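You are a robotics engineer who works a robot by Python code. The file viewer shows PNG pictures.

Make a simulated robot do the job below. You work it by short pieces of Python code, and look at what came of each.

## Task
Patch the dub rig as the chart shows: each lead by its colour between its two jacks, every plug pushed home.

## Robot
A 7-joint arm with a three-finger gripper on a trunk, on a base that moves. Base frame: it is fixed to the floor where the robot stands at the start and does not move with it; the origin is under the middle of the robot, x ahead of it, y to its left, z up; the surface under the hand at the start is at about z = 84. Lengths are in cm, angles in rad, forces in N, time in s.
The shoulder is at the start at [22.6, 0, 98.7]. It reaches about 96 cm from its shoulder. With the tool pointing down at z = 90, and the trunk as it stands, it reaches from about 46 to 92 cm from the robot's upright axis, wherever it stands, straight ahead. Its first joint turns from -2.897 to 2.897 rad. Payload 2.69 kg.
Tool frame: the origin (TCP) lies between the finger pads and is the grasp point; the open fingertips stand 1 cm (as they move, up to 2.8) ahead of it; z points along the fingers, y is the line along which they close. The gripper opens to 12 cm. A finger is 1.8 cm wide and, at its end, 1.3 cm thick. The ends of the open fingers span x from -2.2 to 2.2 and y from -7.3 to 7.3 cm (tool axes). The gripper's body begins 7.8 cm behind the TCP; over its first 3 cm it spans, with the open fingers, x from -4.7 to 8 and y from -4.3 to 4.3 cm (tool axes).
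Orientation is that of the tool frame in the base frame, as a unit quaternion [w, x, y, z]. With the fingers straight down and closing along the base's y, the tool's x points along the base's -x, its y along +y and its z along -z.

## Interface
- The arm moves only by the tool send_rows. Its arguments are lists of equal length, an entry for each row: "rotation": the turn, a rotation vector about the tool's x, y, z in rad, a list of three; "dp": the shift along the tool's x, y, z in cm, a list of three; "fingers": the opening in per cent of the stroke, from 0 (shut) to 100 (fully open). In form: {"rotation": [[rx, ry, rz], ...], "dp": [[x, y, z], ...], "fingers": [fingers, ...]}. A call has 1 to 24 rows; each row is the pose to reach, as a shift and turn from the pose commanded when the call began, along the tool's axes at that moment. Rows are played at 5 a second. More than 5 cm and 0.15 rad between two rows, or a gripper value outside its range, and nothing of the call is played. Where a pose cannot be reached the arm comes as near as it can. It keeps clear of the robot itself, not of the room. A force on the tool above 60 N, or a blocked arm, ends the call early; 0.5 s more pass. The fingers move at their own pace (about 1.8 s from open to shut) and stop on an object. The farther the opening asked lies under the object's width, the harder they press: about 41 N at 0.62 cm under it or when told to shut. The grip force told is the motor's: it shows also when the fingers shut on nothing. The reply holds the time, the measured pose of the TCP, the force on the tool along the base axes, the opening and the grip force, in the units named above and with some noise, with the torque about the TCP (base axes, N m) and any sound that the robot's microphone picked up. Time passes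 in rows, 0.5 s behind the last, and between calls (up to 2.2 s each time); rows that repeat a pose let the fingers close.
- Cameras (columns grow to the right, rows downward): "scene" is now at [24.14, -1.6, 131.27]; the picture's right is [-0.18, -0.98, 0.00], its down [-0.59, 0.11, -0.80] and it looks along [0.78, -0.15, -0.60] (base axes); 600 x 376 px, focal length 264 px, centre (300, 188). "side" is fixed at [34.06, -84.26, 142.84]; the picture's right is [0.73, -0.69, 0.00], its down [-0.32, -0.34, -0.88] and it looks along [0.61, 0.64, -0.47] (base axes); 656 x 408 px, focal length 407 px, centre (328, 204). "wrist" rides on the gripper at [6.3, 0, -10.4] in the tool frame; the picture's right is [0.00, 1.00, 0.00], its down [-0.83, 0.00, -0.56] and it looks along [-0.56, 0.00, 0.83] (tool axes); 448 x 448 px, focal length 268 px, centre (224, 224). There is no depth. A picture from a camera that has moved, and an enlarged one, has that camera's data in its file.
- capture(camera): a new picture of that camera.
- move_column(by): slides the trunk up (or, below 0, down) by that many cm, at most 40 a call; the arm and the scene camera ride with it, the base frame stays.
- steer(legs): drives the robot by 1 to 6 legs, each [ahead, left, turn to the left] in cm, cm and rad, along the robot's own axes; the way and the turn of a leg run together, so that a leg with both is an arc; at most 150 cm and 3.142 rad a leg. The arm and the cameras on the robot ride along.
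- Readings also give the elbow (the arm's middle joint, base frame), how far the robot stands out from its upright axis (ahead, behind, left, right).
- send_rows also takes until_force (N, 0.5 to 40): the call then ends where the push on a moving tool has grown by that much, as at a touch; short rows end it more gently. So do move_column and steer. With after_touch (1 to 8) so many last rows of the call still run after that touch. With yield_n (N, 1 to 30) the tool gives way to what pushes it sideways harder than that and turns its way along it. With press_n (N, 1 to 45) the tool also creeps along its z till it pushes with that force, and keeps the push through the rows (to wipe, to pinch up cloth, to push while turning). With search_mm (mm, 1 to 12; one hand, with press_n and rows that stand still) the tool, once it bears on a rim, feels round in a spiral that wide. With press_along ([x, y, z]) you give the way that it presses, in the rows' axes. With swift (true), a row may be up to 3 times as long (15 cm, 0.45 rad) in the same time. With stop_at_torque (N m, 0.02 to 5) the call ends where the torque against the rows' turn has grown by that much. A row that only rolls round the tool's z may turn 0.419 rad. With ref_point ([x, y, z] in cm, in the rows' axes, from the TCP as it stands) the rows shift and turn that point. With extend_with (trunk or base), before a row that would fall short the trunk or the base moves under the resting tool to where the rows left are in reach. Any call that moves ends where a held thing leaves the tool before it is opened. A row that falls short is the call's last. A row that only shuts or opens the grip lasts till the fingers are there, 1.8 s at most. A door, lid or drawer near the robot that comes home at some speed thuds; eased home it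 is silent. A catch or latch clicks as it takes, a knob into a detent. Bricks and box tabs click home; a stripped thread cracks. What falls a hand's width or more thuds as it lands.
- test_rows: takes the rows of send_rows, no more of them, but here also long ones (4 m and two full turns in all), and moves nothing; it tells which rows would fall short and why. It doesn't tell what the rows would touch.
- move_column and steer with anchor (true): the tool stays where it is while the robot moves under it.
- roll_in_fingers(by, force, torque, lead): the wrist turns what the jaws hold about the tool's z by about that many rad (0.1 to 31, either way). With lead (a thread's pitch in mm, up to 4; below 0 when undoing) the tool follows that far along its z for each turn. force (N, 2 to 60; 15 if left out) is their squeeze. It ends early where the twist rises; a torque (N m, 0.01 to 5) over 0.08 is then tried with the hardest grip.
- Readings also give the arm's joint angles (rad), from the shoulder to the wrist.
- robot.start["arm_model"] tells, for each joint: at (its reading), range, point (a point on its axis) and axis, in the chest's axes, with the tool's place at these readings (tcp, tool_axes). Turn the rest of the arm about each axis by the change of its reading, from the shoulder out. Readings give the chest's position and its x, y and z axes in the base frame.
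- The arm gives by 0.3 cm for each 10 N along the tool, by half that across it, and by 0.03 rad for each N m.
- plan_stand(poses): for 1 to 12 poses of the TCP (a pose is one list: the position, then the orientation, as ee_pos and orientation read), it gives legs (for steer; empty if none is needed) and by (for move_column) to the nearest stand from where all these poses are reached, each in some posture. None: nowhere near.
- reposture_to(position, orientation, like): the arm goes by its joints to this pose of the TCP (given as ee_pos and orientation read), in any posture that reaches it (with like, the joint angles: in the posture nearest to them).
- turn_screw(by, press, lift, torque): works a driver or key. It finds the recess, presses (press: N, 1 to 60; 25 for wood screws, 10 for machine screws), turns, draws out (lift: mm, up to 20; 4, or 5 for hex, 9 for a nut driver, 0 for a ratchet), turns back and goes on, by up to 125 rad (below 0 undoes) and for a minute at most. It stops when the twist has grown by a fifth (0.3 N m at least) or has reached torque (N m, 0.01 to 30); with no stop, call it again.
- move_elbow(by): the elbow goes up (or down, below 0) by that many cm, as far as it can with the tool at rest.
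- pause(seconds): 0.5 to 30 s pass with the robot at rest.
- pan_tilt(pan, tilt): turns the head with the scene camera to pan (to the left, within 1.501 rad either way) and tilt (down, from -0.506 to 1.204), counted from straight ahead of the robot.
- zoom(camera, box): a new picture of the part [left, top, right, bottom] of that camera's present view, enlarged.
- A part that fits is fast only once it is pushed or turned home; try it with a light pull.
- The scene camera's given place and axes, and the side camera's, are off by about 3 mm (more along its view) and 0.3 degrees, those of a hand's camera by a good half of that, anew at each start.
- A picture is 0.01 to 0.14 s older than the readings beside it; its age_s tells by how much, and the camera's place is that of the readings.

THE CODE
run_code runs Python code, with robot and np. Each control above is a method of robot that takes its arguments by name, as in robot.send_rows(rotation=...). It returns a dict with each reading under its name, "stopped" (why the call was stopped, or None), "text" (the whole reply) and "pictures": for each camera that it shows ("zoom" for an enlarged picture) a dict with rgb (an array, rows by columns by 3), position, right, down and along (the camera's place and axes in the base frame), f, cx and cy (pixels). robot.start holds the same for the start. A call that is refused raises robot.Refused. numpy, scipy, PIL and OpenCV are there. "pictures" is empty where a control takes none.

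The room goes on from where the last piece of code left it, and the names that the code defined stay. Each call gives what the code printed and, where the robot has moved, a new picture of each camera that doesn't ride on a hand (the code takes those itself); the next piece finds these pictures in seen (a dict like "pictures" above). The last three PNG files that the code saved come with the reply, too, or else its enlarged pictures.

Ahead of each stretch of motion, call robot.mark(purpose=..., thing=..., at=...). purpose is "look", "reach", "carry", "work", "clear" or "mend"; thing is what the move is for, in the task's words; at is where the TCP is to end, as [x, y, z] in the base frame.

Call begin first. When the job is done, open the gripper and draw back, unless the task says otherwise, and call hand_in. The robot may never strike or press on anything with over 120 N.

Request:
begin()

```text
The code runs in /workdir/runs/start0.
time_s: 0.0
ee_pos: [51.31, -32.03, 100.06]
orientation: [0.0, 0.0, 1.0, 0.0]
wrist_force: [0.5, 0.0, 0.2]
ft_torque: [-0.02, 0.01, -0.01]
width: 12.0
grasp_force: 0.1
joint angles: [-0.195, 2.014, 1.232, 1.822, 1.049, 1.756, 1.389]
elbow: [54.42, 3.01, 115.16]
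trunk travel left (down, up): [-56.4, 4.9]
robot x, y, heading: [-0.1, -0.25, 0.002]
stands out: [61.6, 30.6, 30.6, 40.2]
chest position: [12.63, 0.09, 98.73]
chest axes: [[1.0, 0.0, 0.0], [0.0, 1.0, 0.0], [0.0, 0.0, 1.0]]
head pan, tilt: [-0.185, 0.646]
at 0 s; pictures: scene, side
```

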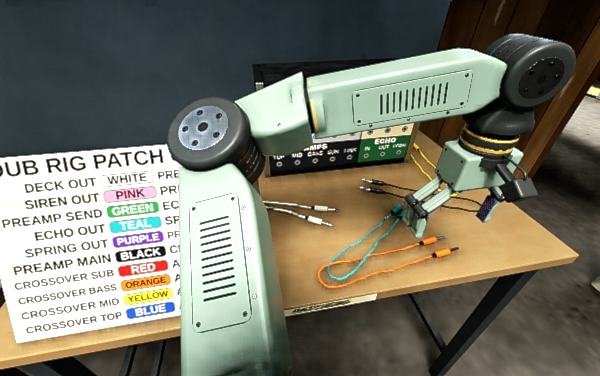

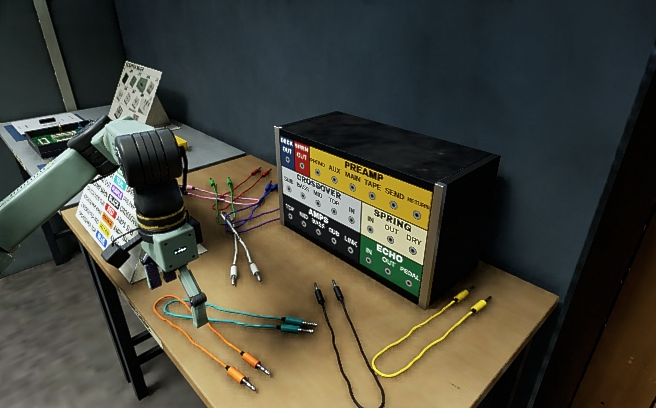

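```python
import json
from PIL import Image
print({k:v for k,v in robot.start.items() if k not in ('pictures',)})
def save(p,name):
    Image.fromarray(np.asarray(p['rgb']).astype(np.uint8)).save(name)
r=robot.zoom(camera='side',box=[265,105,465,315]); z1=r['pictures']['zoom']; save(z1,'z1.png')
print({k:v for k,v in z1.items() if k!='rgb'}, z1['rgb'].shape)
r=robot.zoom(camera='scene',box=[0,130,200,350]); z2=r['pictures']['zoom']; save(z2,'z2.png')
r=robot.capture(camera='wrist'); w=r['pictures']['wrist']; save(w,'w.png')
print(r['text'])
```

```text
{'stopped': None, 'text': 'time_s: 0.0\nee_pos: [51.31, -32.03, 100.06]\norientation: [0.0, 0.0, 1.0, 0.0]\nwrist_force: [0.5, 0.0, 0.2]\nft_torque: [-0.02, 0.01, -0.01]\nwidth: 12.0\ngrasp_force: 0.1\njoint angles: [-0.195, 2.014, 1.232, 1.822, 1.049, 1.756, 1.389]\nelbow: [54.42, 3.01, 115.16]\ntrunk travel left (down, up): [-56.4, 4.9]\nrobot x, y, heading: [-0.1, -0.25, 0.002]\nstands out: [61.6, 30.6, 30.6, 40.2]\nchest position: [12.63, 0.09, 98.73]\nchest axes: [[1.0, 0.0, 0.0], [0.0, 1.0, 0.0], [0.0, 0.0, 1.0]]\nhead pan, tilt: [-0.185, 0.646]', 'time_s': 0.0, 'ee_pos': [51.31, -32.03, 100.06], 'orientation': [0.0, 0.0, 1.0, 0.0], 'wrist_force': [0.5, 0.0, 0.2], 'ft_torque': [-0.02, 0.01, -0.01], 'width': 12.0, 'grasp_force': 0.1, 'joint angles': [-0.195, 2.014, 1.232, 1.822, 1.049, 1.756, 1.389], 'elbow': [54.42, 3.01, 115.16], 'trunk travel left (down, up)': [-56.4, 4.9], 'robot x, y, heading': [-0.1, -0.25, 0.002], 'stands out': [61.6, 30.6, 30.6, 40.2], 'chest position': [12.63, 0.09, 98.73], 'chest axes': [[1.0, 0.0, 0.0], [0.0, 1.0, 0.0], [0.0, 0.0, 1.0]], 'head pan, tilt': [-0.185, 0.646], 'arm_model': {'at': [-0.196, 2.01428, 1.23185, 1.82212, 1.04842, 1.75563, 1.38928], 'range': [[-2.86234, 2.86234], [-1.15192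, 2.16421], [-2.56563, 2.56563], [0.03491, 2.56563], [-2.86234, 2.86234], [-2.00713, 2.00713], [-3.00197, 3.00197]], 'point': [[10.0, 0.0, 10.0], [10.0, 0.0, 0.0], [19.57, 1.9, 4.63], [42.05, 2.97, 16.51], [43.06, -8.4, 20.36], [38.71, -32.06, 24.87], [38.71, -32.07, 17.87]], 'axis': [[0.0, 0.0, -1.0], [0.1948, -0.9809, 0.0], [0.8859, 0.1759, 0.4292], [0.4617, -0.2474, -0.8518], [-0.1779, -0.9666, 0.1842], [0.9835, -0.1811, -0.0001], [-0.0002, -0.0005, -1.0]], 'slides': [False, False, False, False, False, False, False], 'tcp': [38.7, -32.07, 1.33], 'tool_axes': [[-1.0, 0.0005, 0.0002], [0.0005, 1.0, -0.0005], [-0.0002, -0.0005, -1.0]]}}
{'position': array([ 34.06, -84.26, 142.84]), 'right': array([ 0.7252, -0.6885,  0.    ]), 'down': array([-0.3234, -0.3406, -0.8828]), 'along': array([ 0.6079,  0.6403, -0.4697]), 'f': 790.5, 'cx': 256.1, 'cy': 192.3, 'age_s': 0.054} (408, 656, 3)
taken
at 0 s; pictures: z1.png, z2.png, w.png
```

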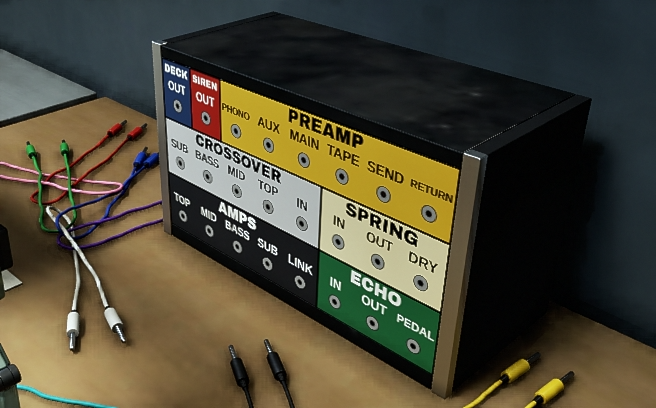

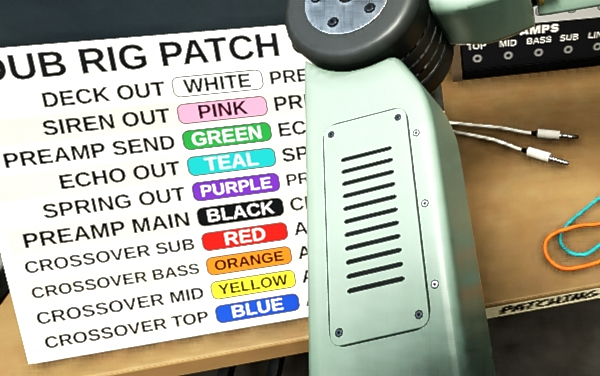

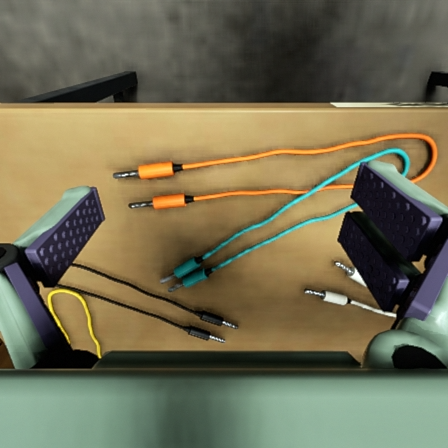

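```python
def Z(cam,box,name=None):
    r=robot.zoom(camera=cam,box=box); p=r['pictures']['zoom']
    if name: save(p,name)
    return p
za=Z('side',[170,155,300,295],'z1.png')
zb=Z('side',[60,160,200,300],'z2.png')
zc=Z('side',[140,270,500,408],'z3.png')
```

```text
at 0 s; pictures: z1.png, z2.png, z3.png
```

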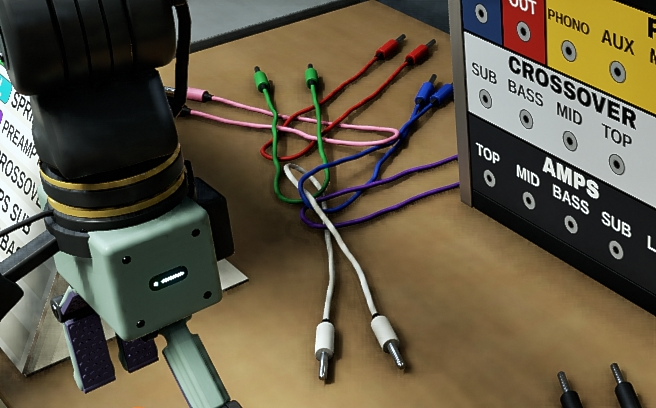

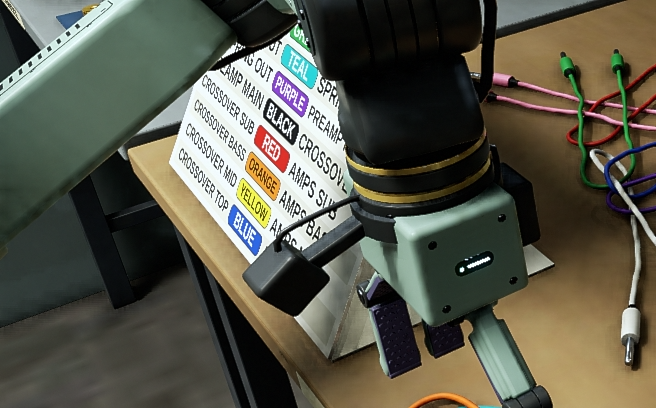

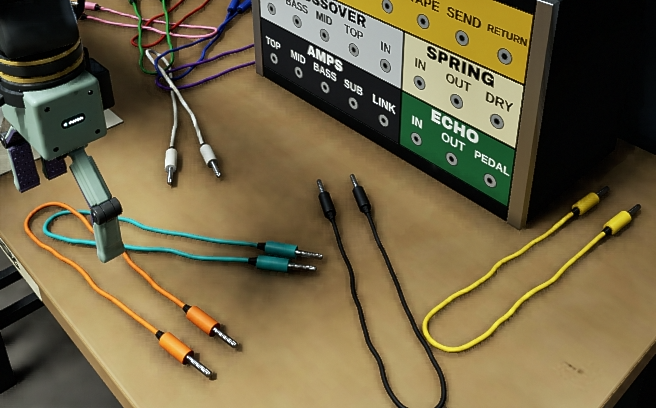

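```python
from scipy.spatial.transform import Rotation as Rot
import cv2
np.set_printoptions(precision=2,suppress=True,linewidth=160)
def ray(p,u,v):
    d=np.array(p['along'])+np.array(p['right'])*(u-p['cx'])/p['f']+np.array(p['down'])*(v-p['cy'])/p['f']
    return np.array(p['position'],float),d/np.linalg.norm(d)
def onz(p,u,v,z):
    o,d=ray(p,u,v); return o+d*(z-o[2])/d[2]
def onplane(p,u,v,p0,n):
    o,d=ray(p,u,v); return o+d*np.dot(np.array(p0)-o,n)/np.dot(d,n)
def proj(p,X):
    X=np.asarray(X,float)-np.array(p['position']); z=X@np.array(p['along'])
    return np.stack([p['cx']+p['f']*(X@np.array(p['right']))/z,p['cy']+p['f']*(X@np.array(p['down']))/z],-1)
def tri(obs):
    A=np.zeros((3,3));b=np.zeros(3);R=[]
    for p,u,v in obs:
        o,d=ray(p,u,v);M=np.eye(3)-np.outer(d,d);A+=M;b+=M@o;R.append((o,M))
    X=np.linalg.solve(A,b);return X,[round(float(np.linalg.norm(M@(X-o))),2) for o,M in R]
zs1=Z('scene',[260,110,420,190],'z1.png')
zs2=Z('scene',[300,170,480,300],'z2.png')
zs3=Z('side',[275,130,440,310],'z3.png')
print(seen.keys() if 'seen' in globals() else None)
for n,(u,v) in dict(bl=(168,234),br=(445,398)).items(): print(n,onz(z1,u,v,84))
for n,(u,v) in dict(o1=(175,345),o2=(200,318),t1=(270,263),t2=(280,250),k1=(327,205),k2=(362,200),y1=(585,204),y2=(617,222),w1=(171,160),w2=(207,153)).items(): print(n,onz(zc,u,v,84.7))
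for n,(u,v) in dict(p1=(198,95),g1=(262,82),g2=(311,77),r1=(387,49),r2=(417,55),b1=(425,92),b2=(442,95),pu=(457,158),pu2=(457,185)).items(): print(n,onz(za,u,v,84.7))
```

```text
dict_keys(['scene', 'side'])
bl [92.19 -4.59 84.  ]
br [ 92.7  -51.69  84.  ]
o1 [ 55.54 -38.84  84.7 ]
o2 [ 59.01 -37.8   84.7 ]
t1 [ 68.49 -36.82  84.7 ]
t2 [ 70.47 -36.07  84.7 ]
k1 [ 79.06 -34.21  84.7 ]
k2 [ 82.65 -36.4   84.7 ]
y1 [101.1  -54.89  84.7 ]
y2 [100.99 -59.    84.7 ]
w1 [ 70.44 -14.26  84.7 ]
w2 [ 74.6  -16.19  84.7 ]
p1 [84.37 34.52 84.7 ]
g1 [91.37 32.65 84.7 ]
g2 [96.21 29.95 84.7 ]
r1 [107.32  30.66  84.7 ]
r2 [108.91  26.63  84.7 ]
b1 [103.43  17.5   84.7 ]
b2 [104.36  15.54  84.7 ]
pu [96.54  2.57 84.7 ]
pu2 [93.18 -1.81 84.7 ]
at 0 s; pictures: z1.png, z2.png, z3.png
```

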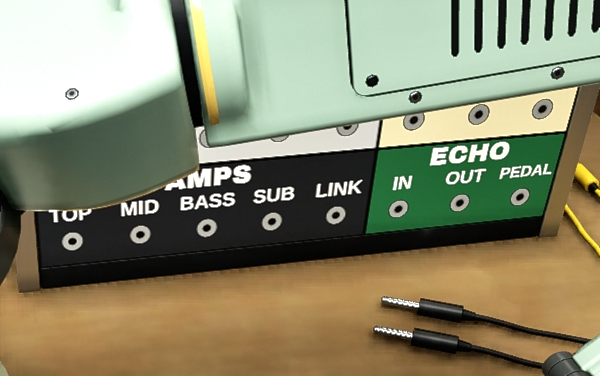

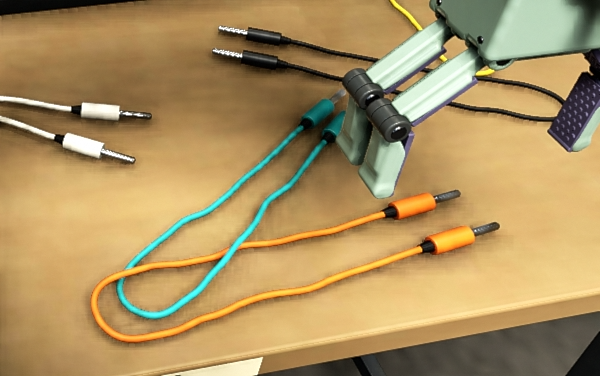

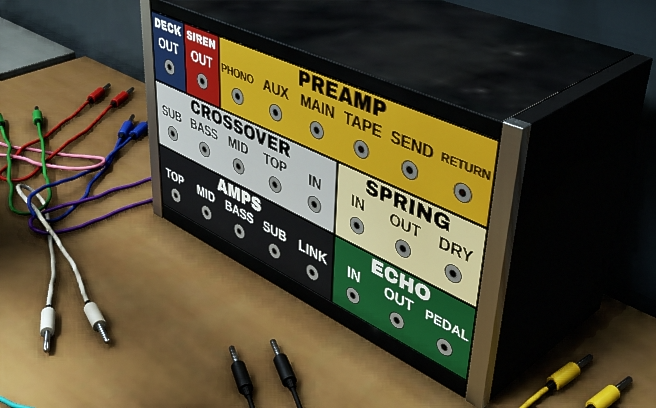

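```python
row3_sc=[(72,241),(140,234),(206.5,228),(271.5,221),(335,215),(398,209),(459,203),(519.5,197)]
row3_sd=[(176,196),(207,212.5),(239.5,231),(275,251),(312,272),(353,295.5),(397,319.5),(444.5,346.5)]
P=[]
for a,b in zip(row3_sc,row3_sd):
    X,e=tri([(zs1,*a),(zs3,*b)]);print(X,e);P.append(X)
for a,b in zip([(414,120),(478.5,114),(541.5,109)],[(357,225),(403,248.5),(453,273)]):
    print(tri([(zs1,*a),(zs3,*b)]))
print('plugs')
for n,a,b in [('o1',(452,239),(175,345)),('o2',(415,205),(200,318)),('k1',(260,60),(327,205)),('k2',(264,36),(362,200)),('w1',(83,145),(171,160)),('w2',(100,111),(207,153)),('t2',(319,113),(280,250))]:
    print(n,tri([(zs2,*a),(zc,*b)]))
print('wrist')
for n,a,b in [('o1',(155,171),(175,345)),('o2',(168,202),(200,318)),('k1',(211,319),(327,205)),('k2',(199,333),(362,200)),('w2',(336,298),(207,153))]:
    print(n,tri([(w,*a),(zc,*b)]))
print({k:v for k,v in w.items() if k!='rgb'})
```

```text
[92.55 -8.03 88.47] [0.26, 0.26]
[ 92.59 -13.64  88.54] [0.21, 0.21]
[ 92.56 -19.23  88.54] [0.18, 0.18]
[ 92.61 -24.84  88.55] [0.2, 0.2]
[ 92.55 -30.38  88.59] [0.18, 0.18]
[ 92.56 -36.02  88.57] [0.18, 0.18]
[ 92.59 -41.58  88.6 ] [0.13, 0.13]
[ 92.56 -47.18  88.63] [0.13, 0.13]
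(array([ 92.52, -36.04,  96.8 ]), [0.16, 0.16])
(array([ 92.54, -41.61,  96.8 ]), [0.2, 0.2])
(array([ 92.57, -47.15,  96.8 ]), [0.16, 0.16])
plugs
o1 (array([ 55.35, -39.22,  85.19]), [0.01, 0.01])
o2 (array([ 58.79, -38.28,  85.32]), [0.04, 0.04])
k1 (array([ 79.11, -34.24,  84.86]), [0.13, 0.13])
k2 (array([ 82.82, -36.33,  84.81]), [0.2, 0.2])
w1 (array([ 70.59, -14.18,  84.77]), [0.17, 0.17])
w2 (array([ 74.39, -16.62,  85.13]), [0.08, 0.08])
t2 (array([ 70.49, -36.18,  84.98]), [0.17, 0.17])
wrist
o1 (array([ 55.52, -39.06,  85.03]), [0.1, 0.1])
o2 (array([ 58.94, -38.13,  85.18]), [0.13, 0.13])
k1 (array([ 79.22, -34.07,  84.72]), [0.15, 0.15])
k2 (array([ 83.01, -36.08,  84.5 ]), [0.16, 0.16])
w2 (array([ 74.46, -16.42,  84.92]), [0.02, 0.02])
{'position': array([ 45.06, -32.15, 110.38]), 'right': array([-0.,  1., -0.]), 'down': array([0.83, 0.  , 0.56]), 'along': array([ 0.56,  0.  , -0.83]), 'f': 268.2, 'cx': 224.0, 'cy': 224.0, 'age_s': 0.035}
at 0 s; pictures: none, as the robot has not moved
```

```python
g1=Z('side',[95,215,235,335],'z1.png')
g2=Z('scene',[390,130,540,245],'z2.png')
g3=Z('wrist',[100,140,220,230],'z3.png')
```

```text
at 0 s; pictures: z1.png, z2.png, z3.png
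```

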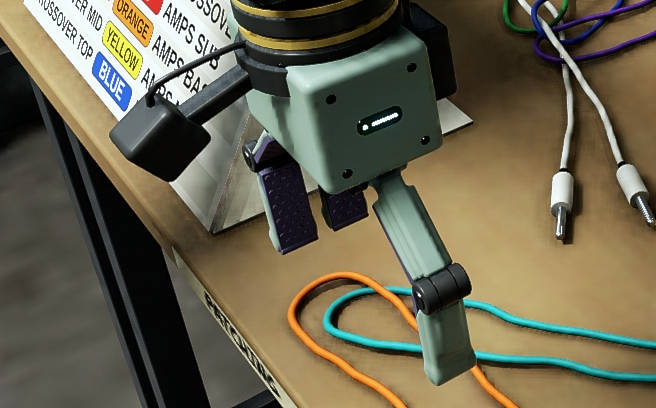

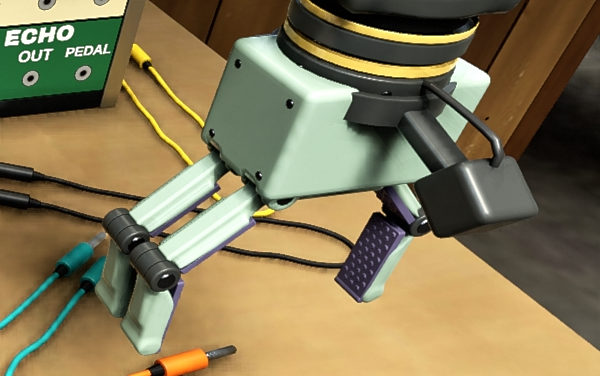

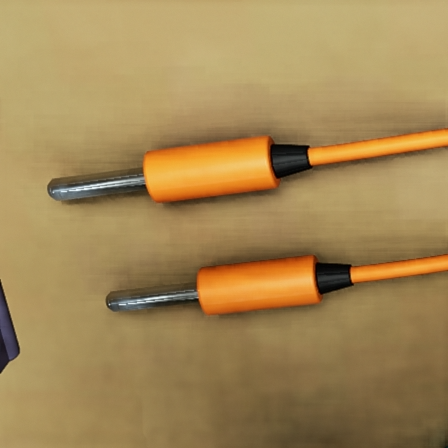

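```python
tcp=np.array(robot.start['ee_pos'])
def T(X): d=np.array(X)-tcp; return np.array([-d[0],d[1],-d[2]])
# body face at y=-4.3 in the side zoom
for n,(u,v) in dict(b_ll=(328,192),b_lr=(442,147),b_ul=(300,73),b_ur=(420,36)).items():
    print(n,T(onplane(g1,u,v,tcp+[0,-4.3,0],np.array([0,1,0]))))
for yy in (-2,-1,0):
  for n,(u,v) in dict(blk_lr=(457,90),blk_ur=(446,28)).items():
    print(n,T(onplane(g1,u,v,tcp+[0,yy,0],np.array([0,1,0]))))
for n,(u,v) in dict(t_l=(437,386),t_r=(476,368),j_l=(420,298),j_r=(470,280)).items():
    print(n,T(onplane(g1,u,v,tcp+[0,-7.2,0],np.array([0,1,0]))))
for n,(u,v) in dict(f1l=(280,253),f1r=(318,238),f1top=(259,175),f2l=(332,230),f2r=(368,215)).items():
    print(n,T(onplane(g1,u,v,tcp+[0,6.0,0],np.array([0,1,0]))))
for n,(u,v) in dict(c1=(110,135),c2=(160,181),c3=(210,135),c4=(160,92)).items():
    print(n,T(onplane(g1,u,v,tcp+[0,0,0],np.array([0,1,0]))))
# plug
zc_=85.0
pts={k:onz(g3,*v,zc_) for k,v in dict(tip=(48,189),sh=(146,177),rear=(276,162),boot=(310,156),e1=(210,144),e2=(215,196),p1=(100,171),p2=(102,194)).items()}
n_=np.linalg.norm
print(pts['tip'],pts['sh'],n_(pts['tip']-pts['sh']),n_(pts['sh']-pts['rear']),n_(pts['rear']-pts['boot']),n_(pts['e1']-pts['e2']),n_(pts['p1']-pts['p2']))
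g4=Z('wrist',[150,240,260,350],'z1.png')
g5=Z('wrist',[290,240,400,330],'z2.png')
g6=Z('side',[380,270,510,390],'z3.png')
```

```text
b_ll [ 2.55 -4.3  -8.43]
b_lr [-2.42 -4.3  -8.19]
b_ul [  2.55  -4.3  -14.11]
b_ur [ -2.34  -4.3  -13.73]
blk_lr [-4.49 -2.   -9.05]
blk_ur [ -4.48  -2.   -12.24]
blk_lr [-4.93 -1.   -8.38]
blk_ur [ -4.91  -1.   -11.64]
blk_lr [-5.36  0.   -7.71]
blk_ur [ -5.34   0.   -11.03]
t_l [ 0.87 -7.2   1.2 ]
t_r [-0.95 -7.2   1.39]
j_l [ 0.83 -7.2  -3.7 ]
j_r [-1.39 -7.2  -3.33]
f1l [2.21 6.   1.14]
f1r [0.34 6.   1.27]
f1top [ 2.24  6.   -3.54]
f2l [-0.39  6.    1.18]
f2r [-2.25  6.    1.26]
c1 [  8.59   0.   -11.95]
c2 [ 7.41  0.   -9.15]
c3 [  5.2    0.   -10.31]
c4 [  6.51   0.   -12.98]
[ 56.16 -43.43  85.  ] [ 55.8 -40.7  85. ] 2.7520093975924507 3.5842893339640214 0.9406056235430383 1.4875746458982628 0.6717013857535756
at 0 s; pictures: z1.png, z2.png, z3.png
```

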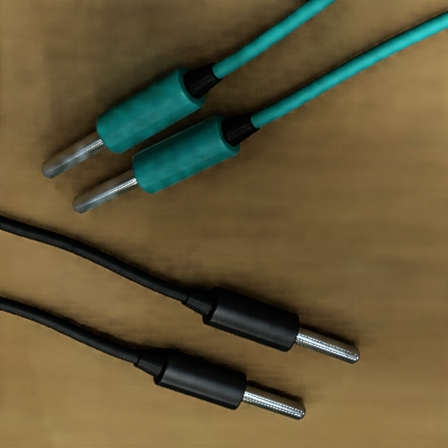

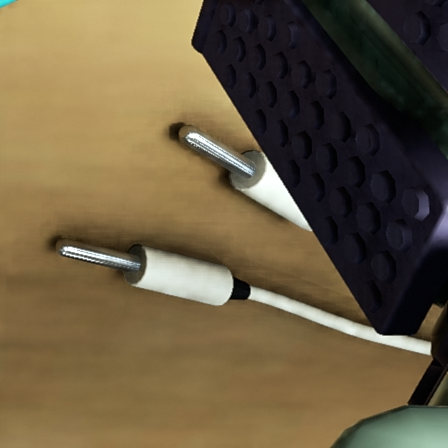

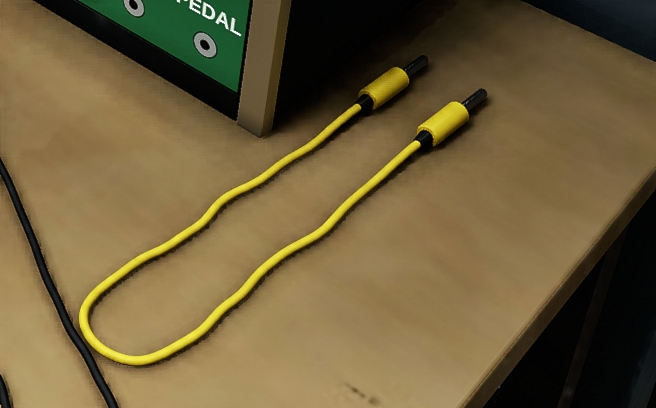

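```python
sc=seen['scene']; sd=seen['side']
print('table edge',[onz(w,u,v,84.2) for u,v in [(20,104),(224,103.5),(430,103)]])
print('table corners scene',[onz(sc,u,v,84.2) for u,v in [(578,253),(0,360),(290,305)]])
print('table corners side',[onz(sd,u,v,84.2) for u,v in [(559,297),(62,212),(250,153),(215,408),(475,408)]])
print('chart', [onz(zb,u,v,84.2) for u,v in [(170,165),(330,360),(553,265)]])
print('chart bl scene',onz(z2,27,363,84.2),onz(z2,305,317,84.2))
print('rig top',[onplane(z1,u,v,[92.0,0,0],np.array([1,0,0])) for u,v in [(153,43),(163,45),(466,152),(481,156),(433,392),(445,398)]])
# arm model
am=robot.start['arm_model']
Q0=np.array(am['at']);RNG=np.array(am['range']);PT=np.array(am['point']);AX=np.array(am['axis']);AX/=n_(AX,axis=1)[:,None]
TCP0=np.array(am['tcp']);TA0=Rot.from_matrix(np.array(am['tool_axes']).T).as_matrix()
def fk(q):
    R=np.eye(3);t=np.zeros(3);pts=[];axs=[]
    for i in range(7):
        pts.append(R@PT[i]+t);axs.append(R@AX[i])
        Ri=Rot.from_rotvec(AX[i]*(q[i]-Q0[i])).as_matrix()
        t=t+R@(PT[i]-Ri@PT[i]);R=R@Ri
    return R@TCP0+t,R@TA0,np.array(pts),np.array(axs)
print(fk(np.zeros(7)))
c1=Z('scene',[310,235,390,295],'z1.png')
c2=Z('wrist',[290,125,448,230],'z2.png')
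c3=Z('side',[195,165,285,245],'z3.png')
```

```text
table edge [array([ 49.58, -50.61,  84.2 ]), array([ 49.48, -32.16,  84.2 ]), array([ 49.37, -13.58,  84.2 ])]
table corners scene [array([ 50.35, -69.71,  84.2 ]), array([49.63, 42.16, 84.2 ]), array([50.18, -4.57, 84.2 ])]
table corners side [array([116.65, -69.28,  84.2 ]), array([49.41, 46.21, 84.2 ]), array([117.26,  48.84,  84.2 ]), array([ 49.77, -41.79,  84.2 ]), array([ 79.55, -70.07,  84.2 ])]
chart [array([51.56, 40.37, 84.2 ]), array([51.68, -1.4 , 84.2 ]), array([70.51, -1.63, 84.2 ])]
chart bl scene [52.15 41.42 84.2 ] [51.93 15.54 84.2 ]
rig top [array([ 92.  ,  -4.13, 112.28]), array([ 92.  ,  -6.23, 112.5 ]), array([ 92.  , -50.58, 112.72]), array([ 92.  , -52.11, 112.85]), array([ 92.  , -50.58,  84.54]), array([ 92.  , -52.08,  84.7 ])]
(array([  9.99,  -0.01, -95.54]), array([[-1., -0., -0.],
       [-0.,  1., -0.],
       [ 0., -0., -1.]]), array([[ 10.  ,   0.  ,  10.  ],
       [ 10.  ,   0.  ,   0.  ],
       [ 10.  ,  -0.  , -10.8 ],
       [ 13.53,   0.  , -36.  ],
       [ 10.01,   0.  , -47.52],
       [ 10.01,  -0.01, -72.  ],
       [ 10.  ,  -0.01, -79.  ]]), array([[ 0.,  0., -1.],
       [ 0., -1.,  0.],
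       [ 0., -0., -1.],
       [ 0., -1.,  0.],
       [ 0., -0., -1.],
       [ 0., -1.,  0.],
       [-0., -0., -1.]]))
at 0 s; pictures: z1.png, z2.png, z3.png
```

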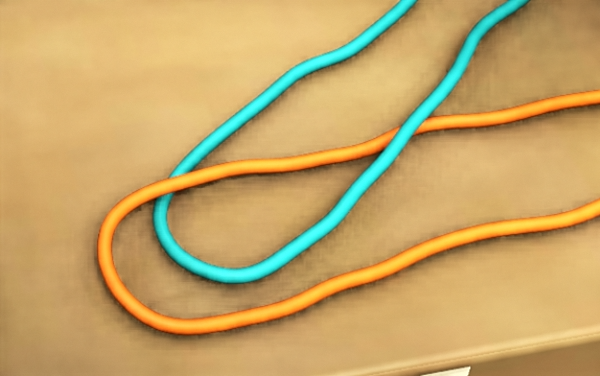

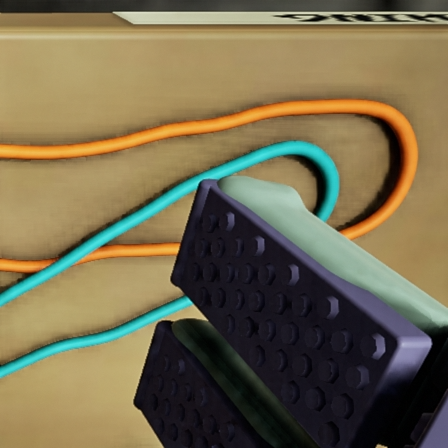

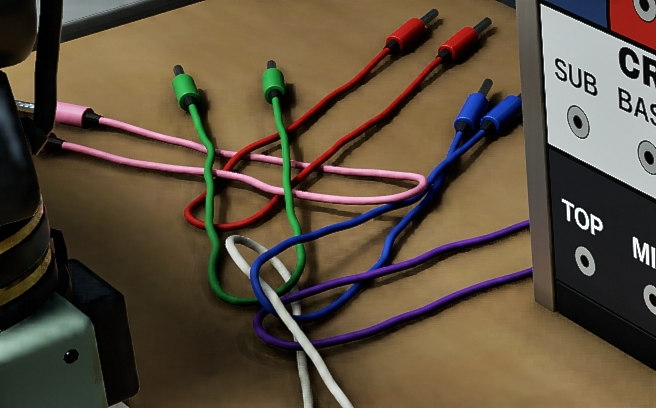

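```python
for xx in (60,61.1,62): print(xx,[onplane(z2,u,v,[xx,0,0],np.array([1,0,0])) for u,v in [(0,47),(285,24)]])
print('left edge',[onplane(z2,u,v,[0,41.4,0],np.array([0,1,0])) for u,v in [(27,363),(0,222)]])
print('left edge side',[onplane(zb,u,v,[0,40.8,0],np.array([0,1,0])) for u,v in [(170,165),(190,95)]])
print('right edge side',[onplane(g1,u,v,[0,-1.5,0],np.array([0,1,0])) for u,v in [(213,233),(241,130),(472,124)]])
ch=np.array(robot.start['chest position'])
p,R,pts,axs=fk(Q0); print(pts+ch)
def draw(p,segs,name,col=(255,0,0)):
    im=np.ascontiguousarray(np.asarray(p['rgb']).astype(np.uint8)).copy()
    for s in segs:
        uv=proj(p,np.array(s,float)).reshape(-1,2)
        if len(uv)==1: cv2.circle(im,tuple(int(round(x)) for x in uv[0]),3,col,1)
        else: cv2.polylines(im,[np.round(uv).astype(np.int32)],False,col,1)
    Image.fromarray(im).save(name)
draw(sc,[[pts[1]+ch,pts[3]+ch,pts[5]+ch,p+ch]],'z1.png')
d1=Z('side',[0,90,230,300]); draw(d1,[[pts[1]+ch,pts[3]+ch,pts[5]+ch,p+ch]],'z2.png')
```

```text
60 [array([ 60.  ,  30.76, 114.07]), array([ 60.  ,  10.57, 114.05])]
61.1 [array([ 61.1 ,  31.75, 113.54]), array([ 61.1 ,  10.94, 113.52])]
62 [array([ 62.  ,  32.56, 113.11]), array([ 62.  ,  11.25, 113.09])]
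left edge [array([52.13, 41.4 , 84.22]), array([59.88, 41.4 , 96.08])]
left edge side [array([51.62, 40.8 , 84.  ]), array([55.15, 40.8 , 90.59])]
right edge side [array([51.75, -1.5 , 84.22]), array([55.03, -1.5 , 90.88]), array([70.58, -1.5 , 83.94])]
[[ 22.63   0.09 108.73]
 [ 22.63   0.09  98.73]
 [ 32.2    1.99 103.36]
 [ 54.68   3.06 115.24]
 [ 55.69  -8.31 119.09]
 [ 51.34 -31.97 123.6 ]
 [ 51.34 -31.98 116.6 ]]
at 0 s; pictures: z1.png, z2.png
```

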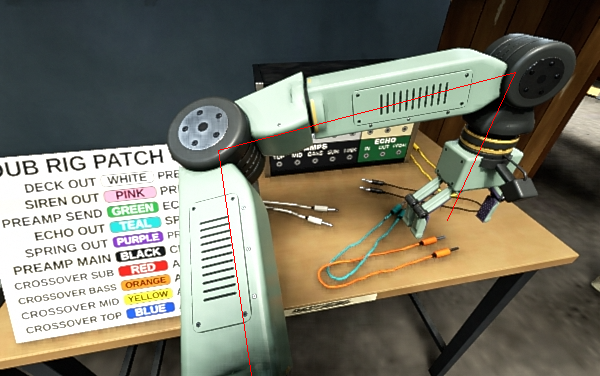

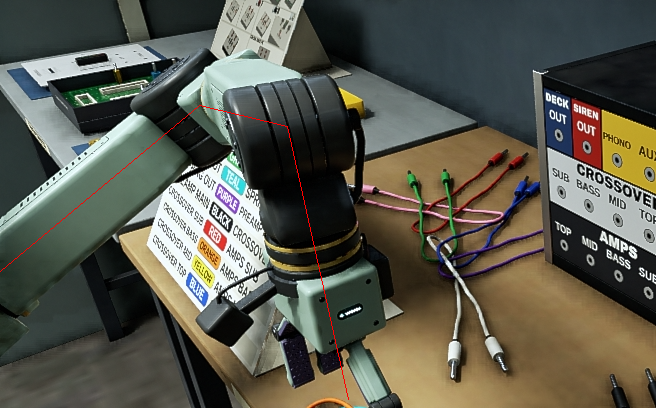

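```python
def q2R(q): return Rot.from_quat([q[1],q[2],q[3],q[0]]).as_matrix()
def R2q(R): x=Rot.from_matrix(R).as_quat(); return [float(x[3]),float(x[0]),float(x[1]),float(x[2])]
def toolR(yaw,tilt):
    # plug points along heading yaw; the hand leans back from it by tilt
    f=np.array([np.cos(yaw),np.sin(yaw),0]);up=np.array([0,0,1.])
    z=-up*np.cos(tilt)+f*np.sin(tilt); x=-f*np.cos(tilt)-up*np.sin(tilt)
    return np.stack([x,np.cross(z,x),z],1)
P0=np.array(robot.start['ee_pos']);R0=q2R(robot.start['orientation'])
def rows_from(P0,R0,poses,fing):
    return dict(rotation=[Rot.from_matrix(R0.T@R).as_rotvec().tolist() for p,R in poses],dp=[(R0.T@(np.array(p)-P0)).tolist() for p,R in poses],fingers=list(map(float,fing)))
r=robot.test_rows(**rows_from(P0,R0,[([59,-38,88],toolR(-1.67,0.26)),([80,-19,92],toolR(0,0.26)),([89,-19,91],toolR(0,0.26))],[30]*3))
print(r)
poses=[[*p,*R2q(R)] for p,R in [([89.5,-47,107.8],toolR(0,0.1)),([89.5,-8,91],toolR(0,0.26)),([100.5,-55,87],toolR(0,0.26))]]
print(robot.plan_stand(poses=poses))
poses=[[*p,*R2q(R)] for p,R in [([89.5,-36,91],toolR(0,0.26)),([107,30,87],toolR(0.2,0.26))]]
print(robot.plan_stand(poses=poses))
```

```text
{'stopped': None, 'text': 'would fall short: row 1, 2 (row 1: joint 7 at its end (1 is at the shoulder); short by 1.1 cm and 0.122 rad; another posture of the arm reaches the last pose; with extend_with the robot looks for a place from which the rows are in reach)', 'would fall short': 'row 1, 2 (row 1: joint 7 at its end (1 is at the shoulder); short by 1.1 cm and 0.122 rad; another posture of the arm reaches the last pose; with extend_with the robot looks for a place from which the rows are in reach)', 'pictures': {}}
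{'stopped': None, 'text': 'legs: [[30.0, -22.5, 0.0]]\nby: 0.0', 'legs': [[30.0, -22.5, 0.0]], 'by': 0.0, 'pictures': {}}
{'stopped': None, 'text': 'legs: [[30.0, 0.0, 0.0]]\nby: 0.0', 'legs': [[30.0, 0.0, 0.0]], 'by': 0.0, 'pictures': {}}
at 0 s; pictures: scene, side
```

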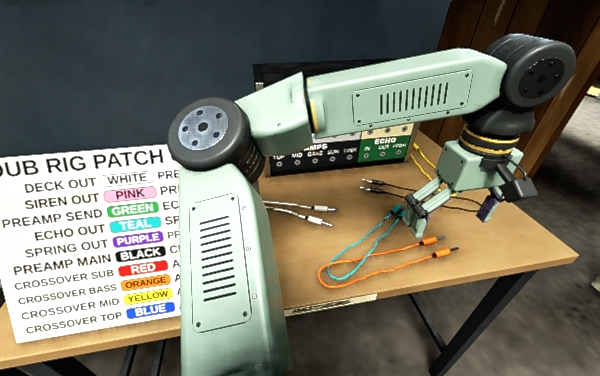

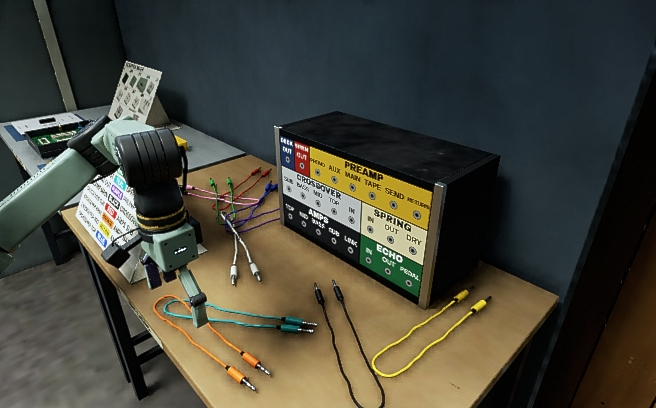

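```python
from scipy.optimize import least_squares
Z0=fk(np.zeros(7))
PZ=np.array([[10,0,10],[10,0,0],[10,0,-10.8],[13.53,0,-36],[10,0,-47.5],[10,0,-72],[10,0,-79.]])
AZ=np.array([[0,0,-1],[0,-1,0],[0,0,-1],[0,-1,0],[0,0,-1],[0,-1,0],[0,0,-1.]])
def rotm(a,t):
    c,s=np.cos(t),np.sin(t)
    if a[2]: s=s*a[2]; return np.array([[c,-s,0],[s,c,0],[0,0,1]])
    s=s*a[1]; return np.array([[c,0,s],[0,1,0],[-s,0,c]])
def fkf(q):
    R=np.eye(3);t=np.zeros(3);F=[]
    for i in range(7):
        Ri=rotm(AZ[i],q[i]); t=t+R@(PZ[i]-Ri@PZ[i]);R=R@Ri;F.append((R,t))
    return R@np.array([10,0,-95.54])+t,R@np.diag([-1.,1,-1]),F
# spheres on the links: (link index, point at zero pose, radius)
SPH=[(1,[10,0,0],6.5)]+[(2,[10,0,-z],4.8) for z in np.arange(8,31,3.)]+[(2,[13.53,y,-36],4.6) for y in (-3,0,3)]+[(3,[12,0,-42],4.6)]+[(4,[10,0,-z],4.3) for z in np.arange(46,69,3.)]+[(4,[10,y,-72],4.5) for y in (-2.2,0,2.2)]+[(5,[10,0,-z],4.0) for z in (76,79)]
def box_d(X,lo,hi): return n_(np.maximum(np.maximum(np.array(lo)-X,X-np.array(hi)),0),axis=-1)
def seg2(Pn,a,b):
    a=np.array(a);b=np.array(b);t=np.clip(((Pn-a)@(b-a))/((b-a)@(b-a)),0,1);return n_(Pn-a-t[:,None]*(b-a),axis=1)
def chart_d(X):
    xz=X[:,[0,2]];d=np.minimum(seg2(xz,[51.7,84],[65.8,111.5]),seg2(xz,[70.6,84],[65.8,111.5]))
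    dy=np.maximum(np.maximum(-1.6-X[:,1],X[:,1]-41.5),0);return np.hypot(d,dy)
def rig_d(X): return box_d(X,[92,-52.2,84],[114,-3.6,112.9])
def spheres(q,chest):
    p,R,F=fkf(q);return np.array([F[i][0]@np.array(c,float)+F[i][1] for i,c,r in SPH])+chest,np.array([r for i,c,r in SPH])
def clear(q,chest):
    X,r=spheres(q,chest);return float((chart_d(X)-r).min()),float((rig_d(X)-r).min())
def ik(p,R,chest,q3,qi):
    def f(x):
        q=np.insert(x,2,q3);pp,RR,F=fkf(q)
        return np.r_[pp+chest-p,30*Rot.from_matrix(R.T@RR).as_rotvec()]
    lo=np.delete(RNG[:,0],2);hi=np.delete(RNG[:,1],2);lo[-1]=-9;hi[-1]=9
    s=least_squares(f,np.clip(np.delete(qi,2),lo+1e-3,hi-1e-3),bounds=(lo,hi),max_nfev=60)
    return np.insert(s.x,2,q3),n_(s.fun)
def elbow(q,chest): F=fkf(q)[2];return F[2][0]@PZ[3]+F[2][1]+chest
def scan(p,R,bx,by,cz=103.6,q3s=(0.6,0.9,1.2,1.5,1.8,2.1,2.4),sg=1):
    chest=np.array([bx+12.7,by,cz]);qi=Q0.copy()
    if sg<0: qi=qi*np.array([-1,1,-1,1,-1,1,-1])
    for q3 in q3s:
        q,e=ik(np.array(p,float),R,chest,q3*sg,qi)
        if e<0.1: print('   ',q,'elbow',elbow(q,chest),'clear',np.array(clear(q,chest)));qi=q
print(fkf(Q0)[0]+ch, clear(Q0,ch))
for bx,by in [(17,-22),(25,-25)]:
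  for nm,p,R in [('b0',[89.4,-8,91.2],toolR(0,.26)),('b6',[89.4,-41.6,91.2],toolR(0,.26)),('t7',[89.4,-47,107.8],toolR(0,.26)),('yel',[100.5,-55,87.5],toolR(0,.26))]:
    print(bx,by,nm);scan(p,R,bx,by)
```

```text
[ 51.34 -31.98 100.06] (4.6025360351203854, 31.819659952813296)
17 -22 b0
    [-1.21  1.44  1.2   1.92  1.74  1.76  2.5 ] elbow [ 55.41  10.4  100.19] clear [-4.28  2.85]
    [-1.31  1.86  1.5   1.92  1.43  1.33  2.5 ] elbow [ 52.13  10.27 114.2 ] clear [-0.87  2.85]
17 -22 b6
    [-0.44  1.44  1.2   1.85  1.86  1.9   1.86] elbow [ 73.51  -9.56 100.34] clear [3.51 2.3 ]
    [-0.53  1.83  1.5   1.85  1.55  1.5   1.8 ] elbow [ 71.39  -7.47 113.23] clear [1.62 2.27]
17 -22 t7
    [-0.3   1.9   1.2   1.52  1.5   1.87  1.88] elbow [ 72.82 -15.36 116.54] clear [7.71 8.86]
17 -22 yel
    [0.23 1.19 0.6  1.15 2.68 1.97 2.35] elbow [ 72.84 -31.76  92.88] clear [19.3  -4.12]
    [0.1  1.3  0.9  1.15 2.38 1.88 2.21] elbow [ 74.54 -28.28  96.18] clear [17.45 -4.3 ]
    [0.01 1.46 1.2  1.15 2.07 1.73 2.1 ] elbow [ 75.59 -25.58 100.91] clear [15.78 -4.3 ]
    [-0.03  1.65  1.5   1.15  1.76  1.55  2.03] elbow [ 75.67 -24.29 106.64] clear [14.69 -4.3 ]
    [-0.02  1.84  1.8   1.15  1.47  1.36  2.02] elbow [ 74.68 -24.78 112.37] clear [15.13 -4.3 ]
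    [0.05 2.   2.1  1.15 1.18 1.19 2.07] elbow [ 72.92 -26.75 117.1 ] clear [17.16 -4.13]
    [0.16 2.13 2.4  1.15 0.89 1.05 2.16] elbow [ 70.81 -29.58 120.42] clear [20.13 -3.79]
25 -25 b0
    [-1.45  1.44  1.2   2.14  1.64  1.75  2.51] elbow [ 55.25  10.22 100.26] clear [-4.19  2.85]
    [-1.57  1.99  1.5   2.14  1.32  1.18  2.56] elbow [ 51.12   7.76 118.56] clear [1.5  2.85]
25 -25 b6
    [-0.57  1.44  1.2   2.14  1.76  1.94  1.68] elbow [ 79.62  -8.32 100.28] clear [3.96 2.23]
    [-0.7   2.    1.5   2.14  1.43  1.37  1.67] elbow [ 75.01  -6.72 118.72] clear [3.13 2.23]
25 -25 t7
    [-0.51  2.06  1.2   1.82  1.26  1.73  1.73] elbow [ 76.5  -12.62 121.64] clear [8.2  8.86]
25 -25 yel
    [-0.15  1.38  1.2   1.57  2.04  1.86  1.89] elbow [ 83.38 -22.77  98.11] clear [15.23 -4.3 ]
    [-0.22  1.67  1.5   1.57  1.73  1.58  1.79] elbow [ 83.41 -20.67 107.36] clear [13.91 -4.3 ]
    [-0.2   1.96  1.8   1.57  1.43  1.29  1.79] elbow [ 81.36 -21.86 116.46] clear [14.69 -4.3 ]
at 0 s; pictures: none, as the robot has not moved
```

```python
for x in (100,105,110,115,120,125,130,140):
    print(x,robot.plan_stand(poses=[[x,-25,118,*R2q(toolR(0,0.26))]])['text'].replace('\n',' '))
e1=Z('scene',[0,290,300,376],'z1.png')
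e2=Z('side',[0,190,240,408],'z2.png')
```

```text
100 legs: [[37.5, -15.0, 0.0]] by: 0.0
105 legs: [[37.5, -15.0, 0.0]] by: 0.0
110 legs: [[37.5, -22.5, 0.0]] by: 0.0
115 legs: [[37.5, -22.5, 0.0]] by: 0.0
120 legs: [[37.5, -22.5, 0.0]] by: 0.0
125 legs: None by: None
130 legs: None by: None
140 legs: None by: None
at 0 s; pictures: scene, side, z1.png, z2.png
```

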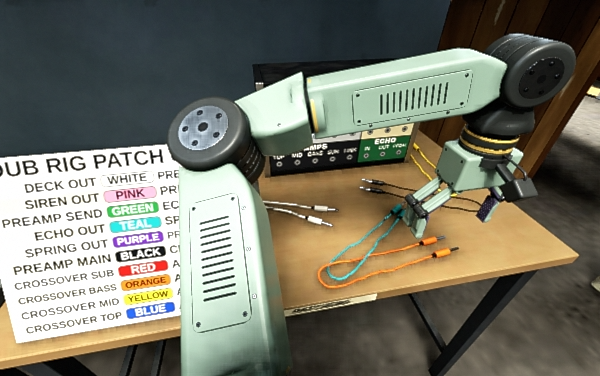

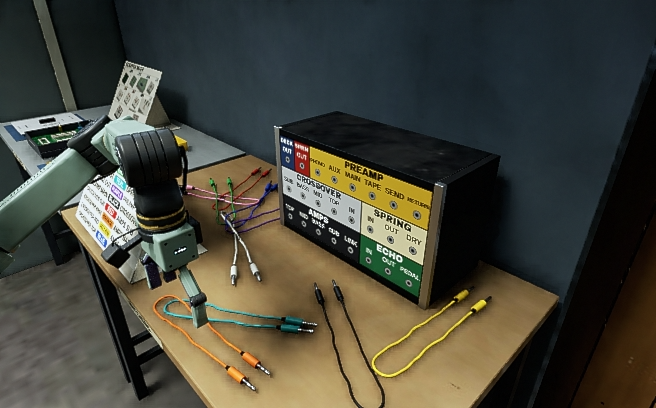

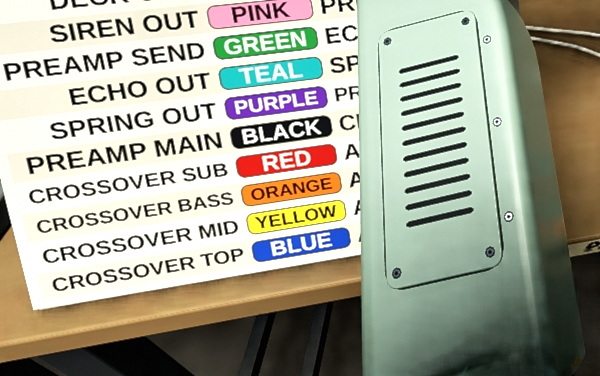

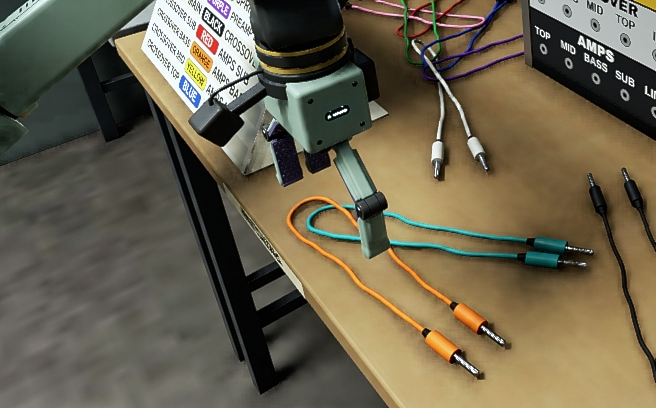

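```python
for p in ([20,-110,95],[20,-130,95],[30,120,95],[-90,0,95],[125,-25,95],[132,-25,95],[140,-25,95],[120,20,95],[125,35,95],[120,-60,95]):
    print(p,robot.plan_stand(poses=[[*p,*R2q(toolR(0,0.26))]])['text'].replace('\n',' '))
```

```text
[20, -110, 95] legs: [[0.0, -60.0, 0.0]] by: 0.0
[20, -130, 95] legs: [[-7.5, -75.0, 0.0]] by: 0.0
[30, 120, 95] legs: [[0.0, 67.5, 0.0]] by: 0.0
[-90, 0, 95] legs: [[-75.0, 30.0, 0.0]] by: 0.0
[125, -25, 95] legs: [[37.5, -22.5, 0.0]] by: 0.0
[132, -25, 95] legs: [[37.5, -22.5, 0.0]] by: 0.0
[140, -25, 95] legs: [[112.5, -105.0, 0.0], [0.0, 0.0, 1.047]] by: 0.0
[120, 20, 95] legs: [[37.5, 7.5, 0.0]] by: 0.0
[125, 35, 95] legs: [[37.5, 7.5, 0.0]] by: 0.0
[120, -60, 95] legs: [[37.5, -30.0, 0.0]] by: 0.0
at 0 s; pictures: scene, side
```

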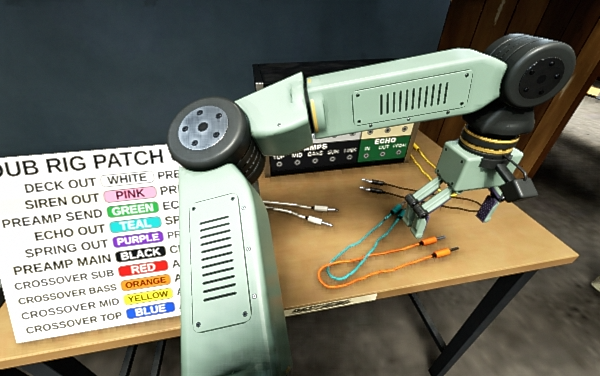

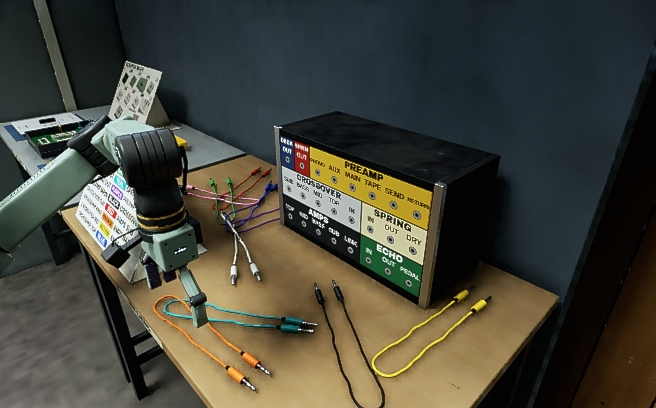

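```python
QR=np.array([0.9,2.0,-1.5,1.7,1.6,-1.4,1.1])
def scanR(p,R,bx,by,cz=103.6,q3s=(1.2,1.4,1.6,1.8,2.0,2.2,2.4)):
    chest=np.array([bx+12.7,by,cz]);qi=QR.copy()
    for q3 in q3s:
        q,e=ik(np.array(p,float),R,chest,-q3,qi)
        if e<0.1:
            qi=q;el=elbow(q,chest)
            if el[2]>108: print('   ',q,'elbow',el,'clear',np.array(clear(q,chest)))
def tcp_for(c,yaw,tilt,dz=2.75): R=toolR(yaw,tilt); return np.array(c,float)-R[:,2]*dz,R
for bx,by,L in [(14,-26,[('b0',[90.1,-8,88.5],0),('b6',[90.1,-41.6,88.5],0),('t7',[90.1,-47,105],0),('t0',[90.1,-8,105],0),('yel',[100.5,-59,85],0),('teal',[68.5,-36.8,85],-0.65),('white',[70.6,-14.2,85],-2.2),('black',[79,-34,85],1.25)]),
                (32,-20,[('b0',[90.1,-8,88.5],0),('red',[107,30,85],0.3),('green',[91,32.6,85],1.0),('pink',[84,34.5,85],2.0),('blue',[103,17.5,85],0.55)]),
                (-12,-26,[('o1',[55.4,-38.5,85],-1.7)])]:
    for nm,c,yaw in L:
        print(bx,by,nm);scanR(*tcp_for(c,yaw,0.26),bx,by)
```

```text
14 -26 b0
    [ 0.52  1.68 -1.4   1.77  1.47 -1.63  1.24] elbow [ 69.35 -40.87 108.24] clear [12.12  2.32]
    [ 0.54  1.93 -1.6   1.77  1.67 -1.38  1.24] elbow [ 67.41 -40.39 116.19] clear [12.12  2.32]
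    [ 0.51  2.15 -1.8   1.77  1.87 -1.16  1.19] elbow [ 64.99 -37.89 122.76] clear [12.12  2.36]
14 -26 b6
    [ 1.23  1.69 -1.4   1.8   1.58 -1.49  0.59] elbow [ 51.83 -58.5  108.42] clear [26.55  2.86]
    [ 1.25  1.94 -1.6   1.8   1.79 -1.24  0.56] elbow [ 50.61 -56.75 116.63] clear [26.55  2.86]
14 -26 t7
    [ 1.22  1.89 -1.2   1.49  1.78 -1.71  0.37] elbow [ 51.5  -56.54 116.13] clear [26.55  8.74]
    [ 1.28  2.09 -1.4   1.49  2.   -1.51  0.3 ] elbow [ 49.01 -54.64 121.94] clear [26.55  8.74]
14 -26 t0
    [ 0.46  1.9  -1.2   1.53  1.66 -1.83  1.13] elbow [ 68.33 -37.85 116.55] clear [19.72  8.74]
    [ 0.52  2.11 -1.4   1.53  1.88 -1.62  1.08] elbow [ 64.92 -38.16 122.69] clear [19.72  8.74]
14 -26 yel
    [ 1.04  1.71 -1.6   1.02  1.7  -1.36 -0.02] elbow [ 57.86 -54.96 108.32] clear [26.55  0.1 ]
    [ 1.02  1.81 -1.8   1.02  1.91 -1.25 -0.04] elbow [ 57.9  -54.22 111.51] clear [26.55  0.1 ]
    [ 0.99  1.92 -2.    1.02  2.12 -1.15 -0.09] elbow [ 58.3  -52.94 114.37] clear [26.55  0.11]
    [ 0.93  2.   -2.2   1.02  2.33 -1.07 -0.16] elbow [ 58.97 -51.29 116.75] clear [26.55  0.13]
    [ 0.86  2.07 -2.4   1.02  2.54 -1.01 -0.24] elbow [ 59.85 -49.39 118.62] clear [26.55  0.16]
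14 -26 teal
    [ 1.57  1.87 -1.4   2.54  1.62 -1.44  1.65] elbow [ 40.07 -60.25 114.75] clear [25.65 22.58]
14 -26 white
    [ 0.64  1.95 -1.6   2.09  2.01 -1.59  3.6 ] elbow [ 65.66 -43.21 116.79] clear [ 4.78 10.77]
14 -26 black
    [ 1.39  1.93 -1.6   2.06  2.04 -1.17 -0.67] elbow [ 46.13 -58.6  116.12] clear [26.55  9.41]
32 -20 b0
    [ 0.92  2.08 -1.4   2.4   1.77 -1.29  1.53] elbow [ 76.39 -42.65 121.64] clear [12.24  2.22]
32 -20 red
    [-0.31  1.7  -1.6   0.99  1.48 -1.48  1.01] elbow [ 87.6   -5.71 108.23] clear [ 9.   -1.08]
    [-0.33  1.81 -1.8   0.99  1.68 -1.37  1.01] elbow [ 86.94  -5.5  111.28] clear [ 8.87 -0.65]
    [-0.36  1.9  -2.    0.99  1.87 -1.27  0.98] elbow [ 85.85  -4.86 114.02] clear [8.41 0.27]
    [-0.41  1.99 -2.2   0.99  2.06 -1.18  0.94] elbow [ 84.47  -3.86 116.31] clear [7.61 1.44]
    [-0.48  2.06 -2.4   0.99  2.26 -1.11  0.89] elbow [ 82.9   -2.62 118.13] clear [6.5  3.41]
32 -20 green
    [-0.21  1.76 -1.6   1.5   1.59 -1.36  0.72] elbow [ 88.58  -9.24 110.27] clear [10.77 -1.85]
    [-0.23  1.94 -1.8   1.5   1.79 -1.18  0.7 ] elbow [ 86.9   -8.86 115.75] clear [10.48 -0.67]
    [-0.29  2.09 -2.    1.5   1.99 -1.03  0.64] elbow [ 84.42  -7.78 120.21] clear [9.71 3.12]
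32 -20 pink
    [-0.25  1.75 -1.6   1.46  1.83 -1.31 -0.31] elbow [ 88.14  -7.79 110.04] clear [10.05 -1.29]
    [-0.27  1.92 -1.8   1.46  2.05 -1.15 -0.37] elbow [ 86.56  -7.48 115.3 ] clear [ 9.8  -0.31]
    [-0.33  2.07 -2.    1.46  2.27 -1.02 -0.47] elbow [ 84.19  -6.52 119.64] clear [9.11 2.94]
32 -20 blue
    [ 0.14  1.78 -1.6   1.62  1.57 -1.38  0.94] elbow [ 90.07 -21.48 111.04] clear [12.94 -4.6 ]
    [ 0.11  1.98 -1.8   1.62  1.77 -1.18  0.92] elbow [ 88.23 -20.4  117.18] clear [12.94 -2.47]
    [ 0.05  2.15 -2.    1.62  1.96 -1.01  0.86] elbow [ 85.82 -18.35 121.97] clear [12.94  0.19]
-12 -26 o1
    [ 1.11  1.88 -1.6   1.94  1.69 -1.65  2.51] elbow [ 29.04 -55.28 114.32] clear [25.68 29.63]
    [ 1.08  2.14 -1.8   1.94  1.88 -1.38  2.45] elbow [ 28.33 -51.41 122.36] clear [25.57 29.72]
at 0 s; pictures: none, as the robot has not moved
```

```python
LOG=[]
def show(r):
    keys=['time_s','ee_pos','orientation','wrist_force','ft_torque','width','grasp_force','joint angles','elbow','chest position','robot x, y, heading']
    print(r['text'] if r.get('stopped') else ' | '.join(l for l in r['text'].split('\n') if not l.startswith(('chest axes','head pan','stands out'))))
    LOG.append({k:v for k,v in r.items() if k!='pictures'})
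robot.mark(purpose='reach',thing='orange lead',at=[44,-42,105])
r=robot.steer(legs=[[-12,-26,0]]);show(r)
r=robot.move_column(by=4.5);show(r)
print(r.keys(), r['pictures'].keys())
```

```text
time_s: 2.8 | ee_pos: [39.67, -57.16, 99.99] | orientation: [0.0, -0.002, 1.0, 0.0] | wrist_force: [0.5, -0.1, 0.4] | ft_torque: [0.0, -0.04, 0.01] | width: 12.0 | grasp_force: 0.1 | joint angles: [-0.195, 2.014, 1.232, 1.822, 1.049, 1.756, 1.389] | elbow: [42.58, -22.23, 115.19] | trunk travel left (down, up): [-56.4, 4.9] | robot x, y, heading: [-12.01, -25.64, 0.001] | chest position: [0.71, -25.24, 98.65]
time_s: 4.0 | ee_pos: [39.71, -57.09, 104.54] | orientation: [0.0, -0.002, 1.0, 0.0] | wrist_force: [-0.1, -0.4, 0.5] | ft_torque: [-0.01, 0.0, 0.0] | width: 12.0 | grasp_force: 0.0 | joint angles: [-0.197, 2.016, 1.232, 1.82, 1.045, 1.756, 1.391] | elbow: [42.58, -22.15, 119.67] | trunk travel left (down, up): [-60.9, 0.4] | robot x, y, heading: [-12.02, -25.66, 0.003] | chest position: [0.73, -25.26, 103.09]
dict_keys(['stopped', 'text', 'time_s', 'ee_pos', 'orientation', 'wrist_force', 'ft_torque', 'width', 'grasp_force', 'joint angles', 'elbow', 'trunk travel left (down, up)', 'robot x, y, heading', 'stands out', 'chest position', 'chest axes', 'head pan, tilt', 'pictures']) dict_keys([])
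at 4 s; pictures: scene, side
```

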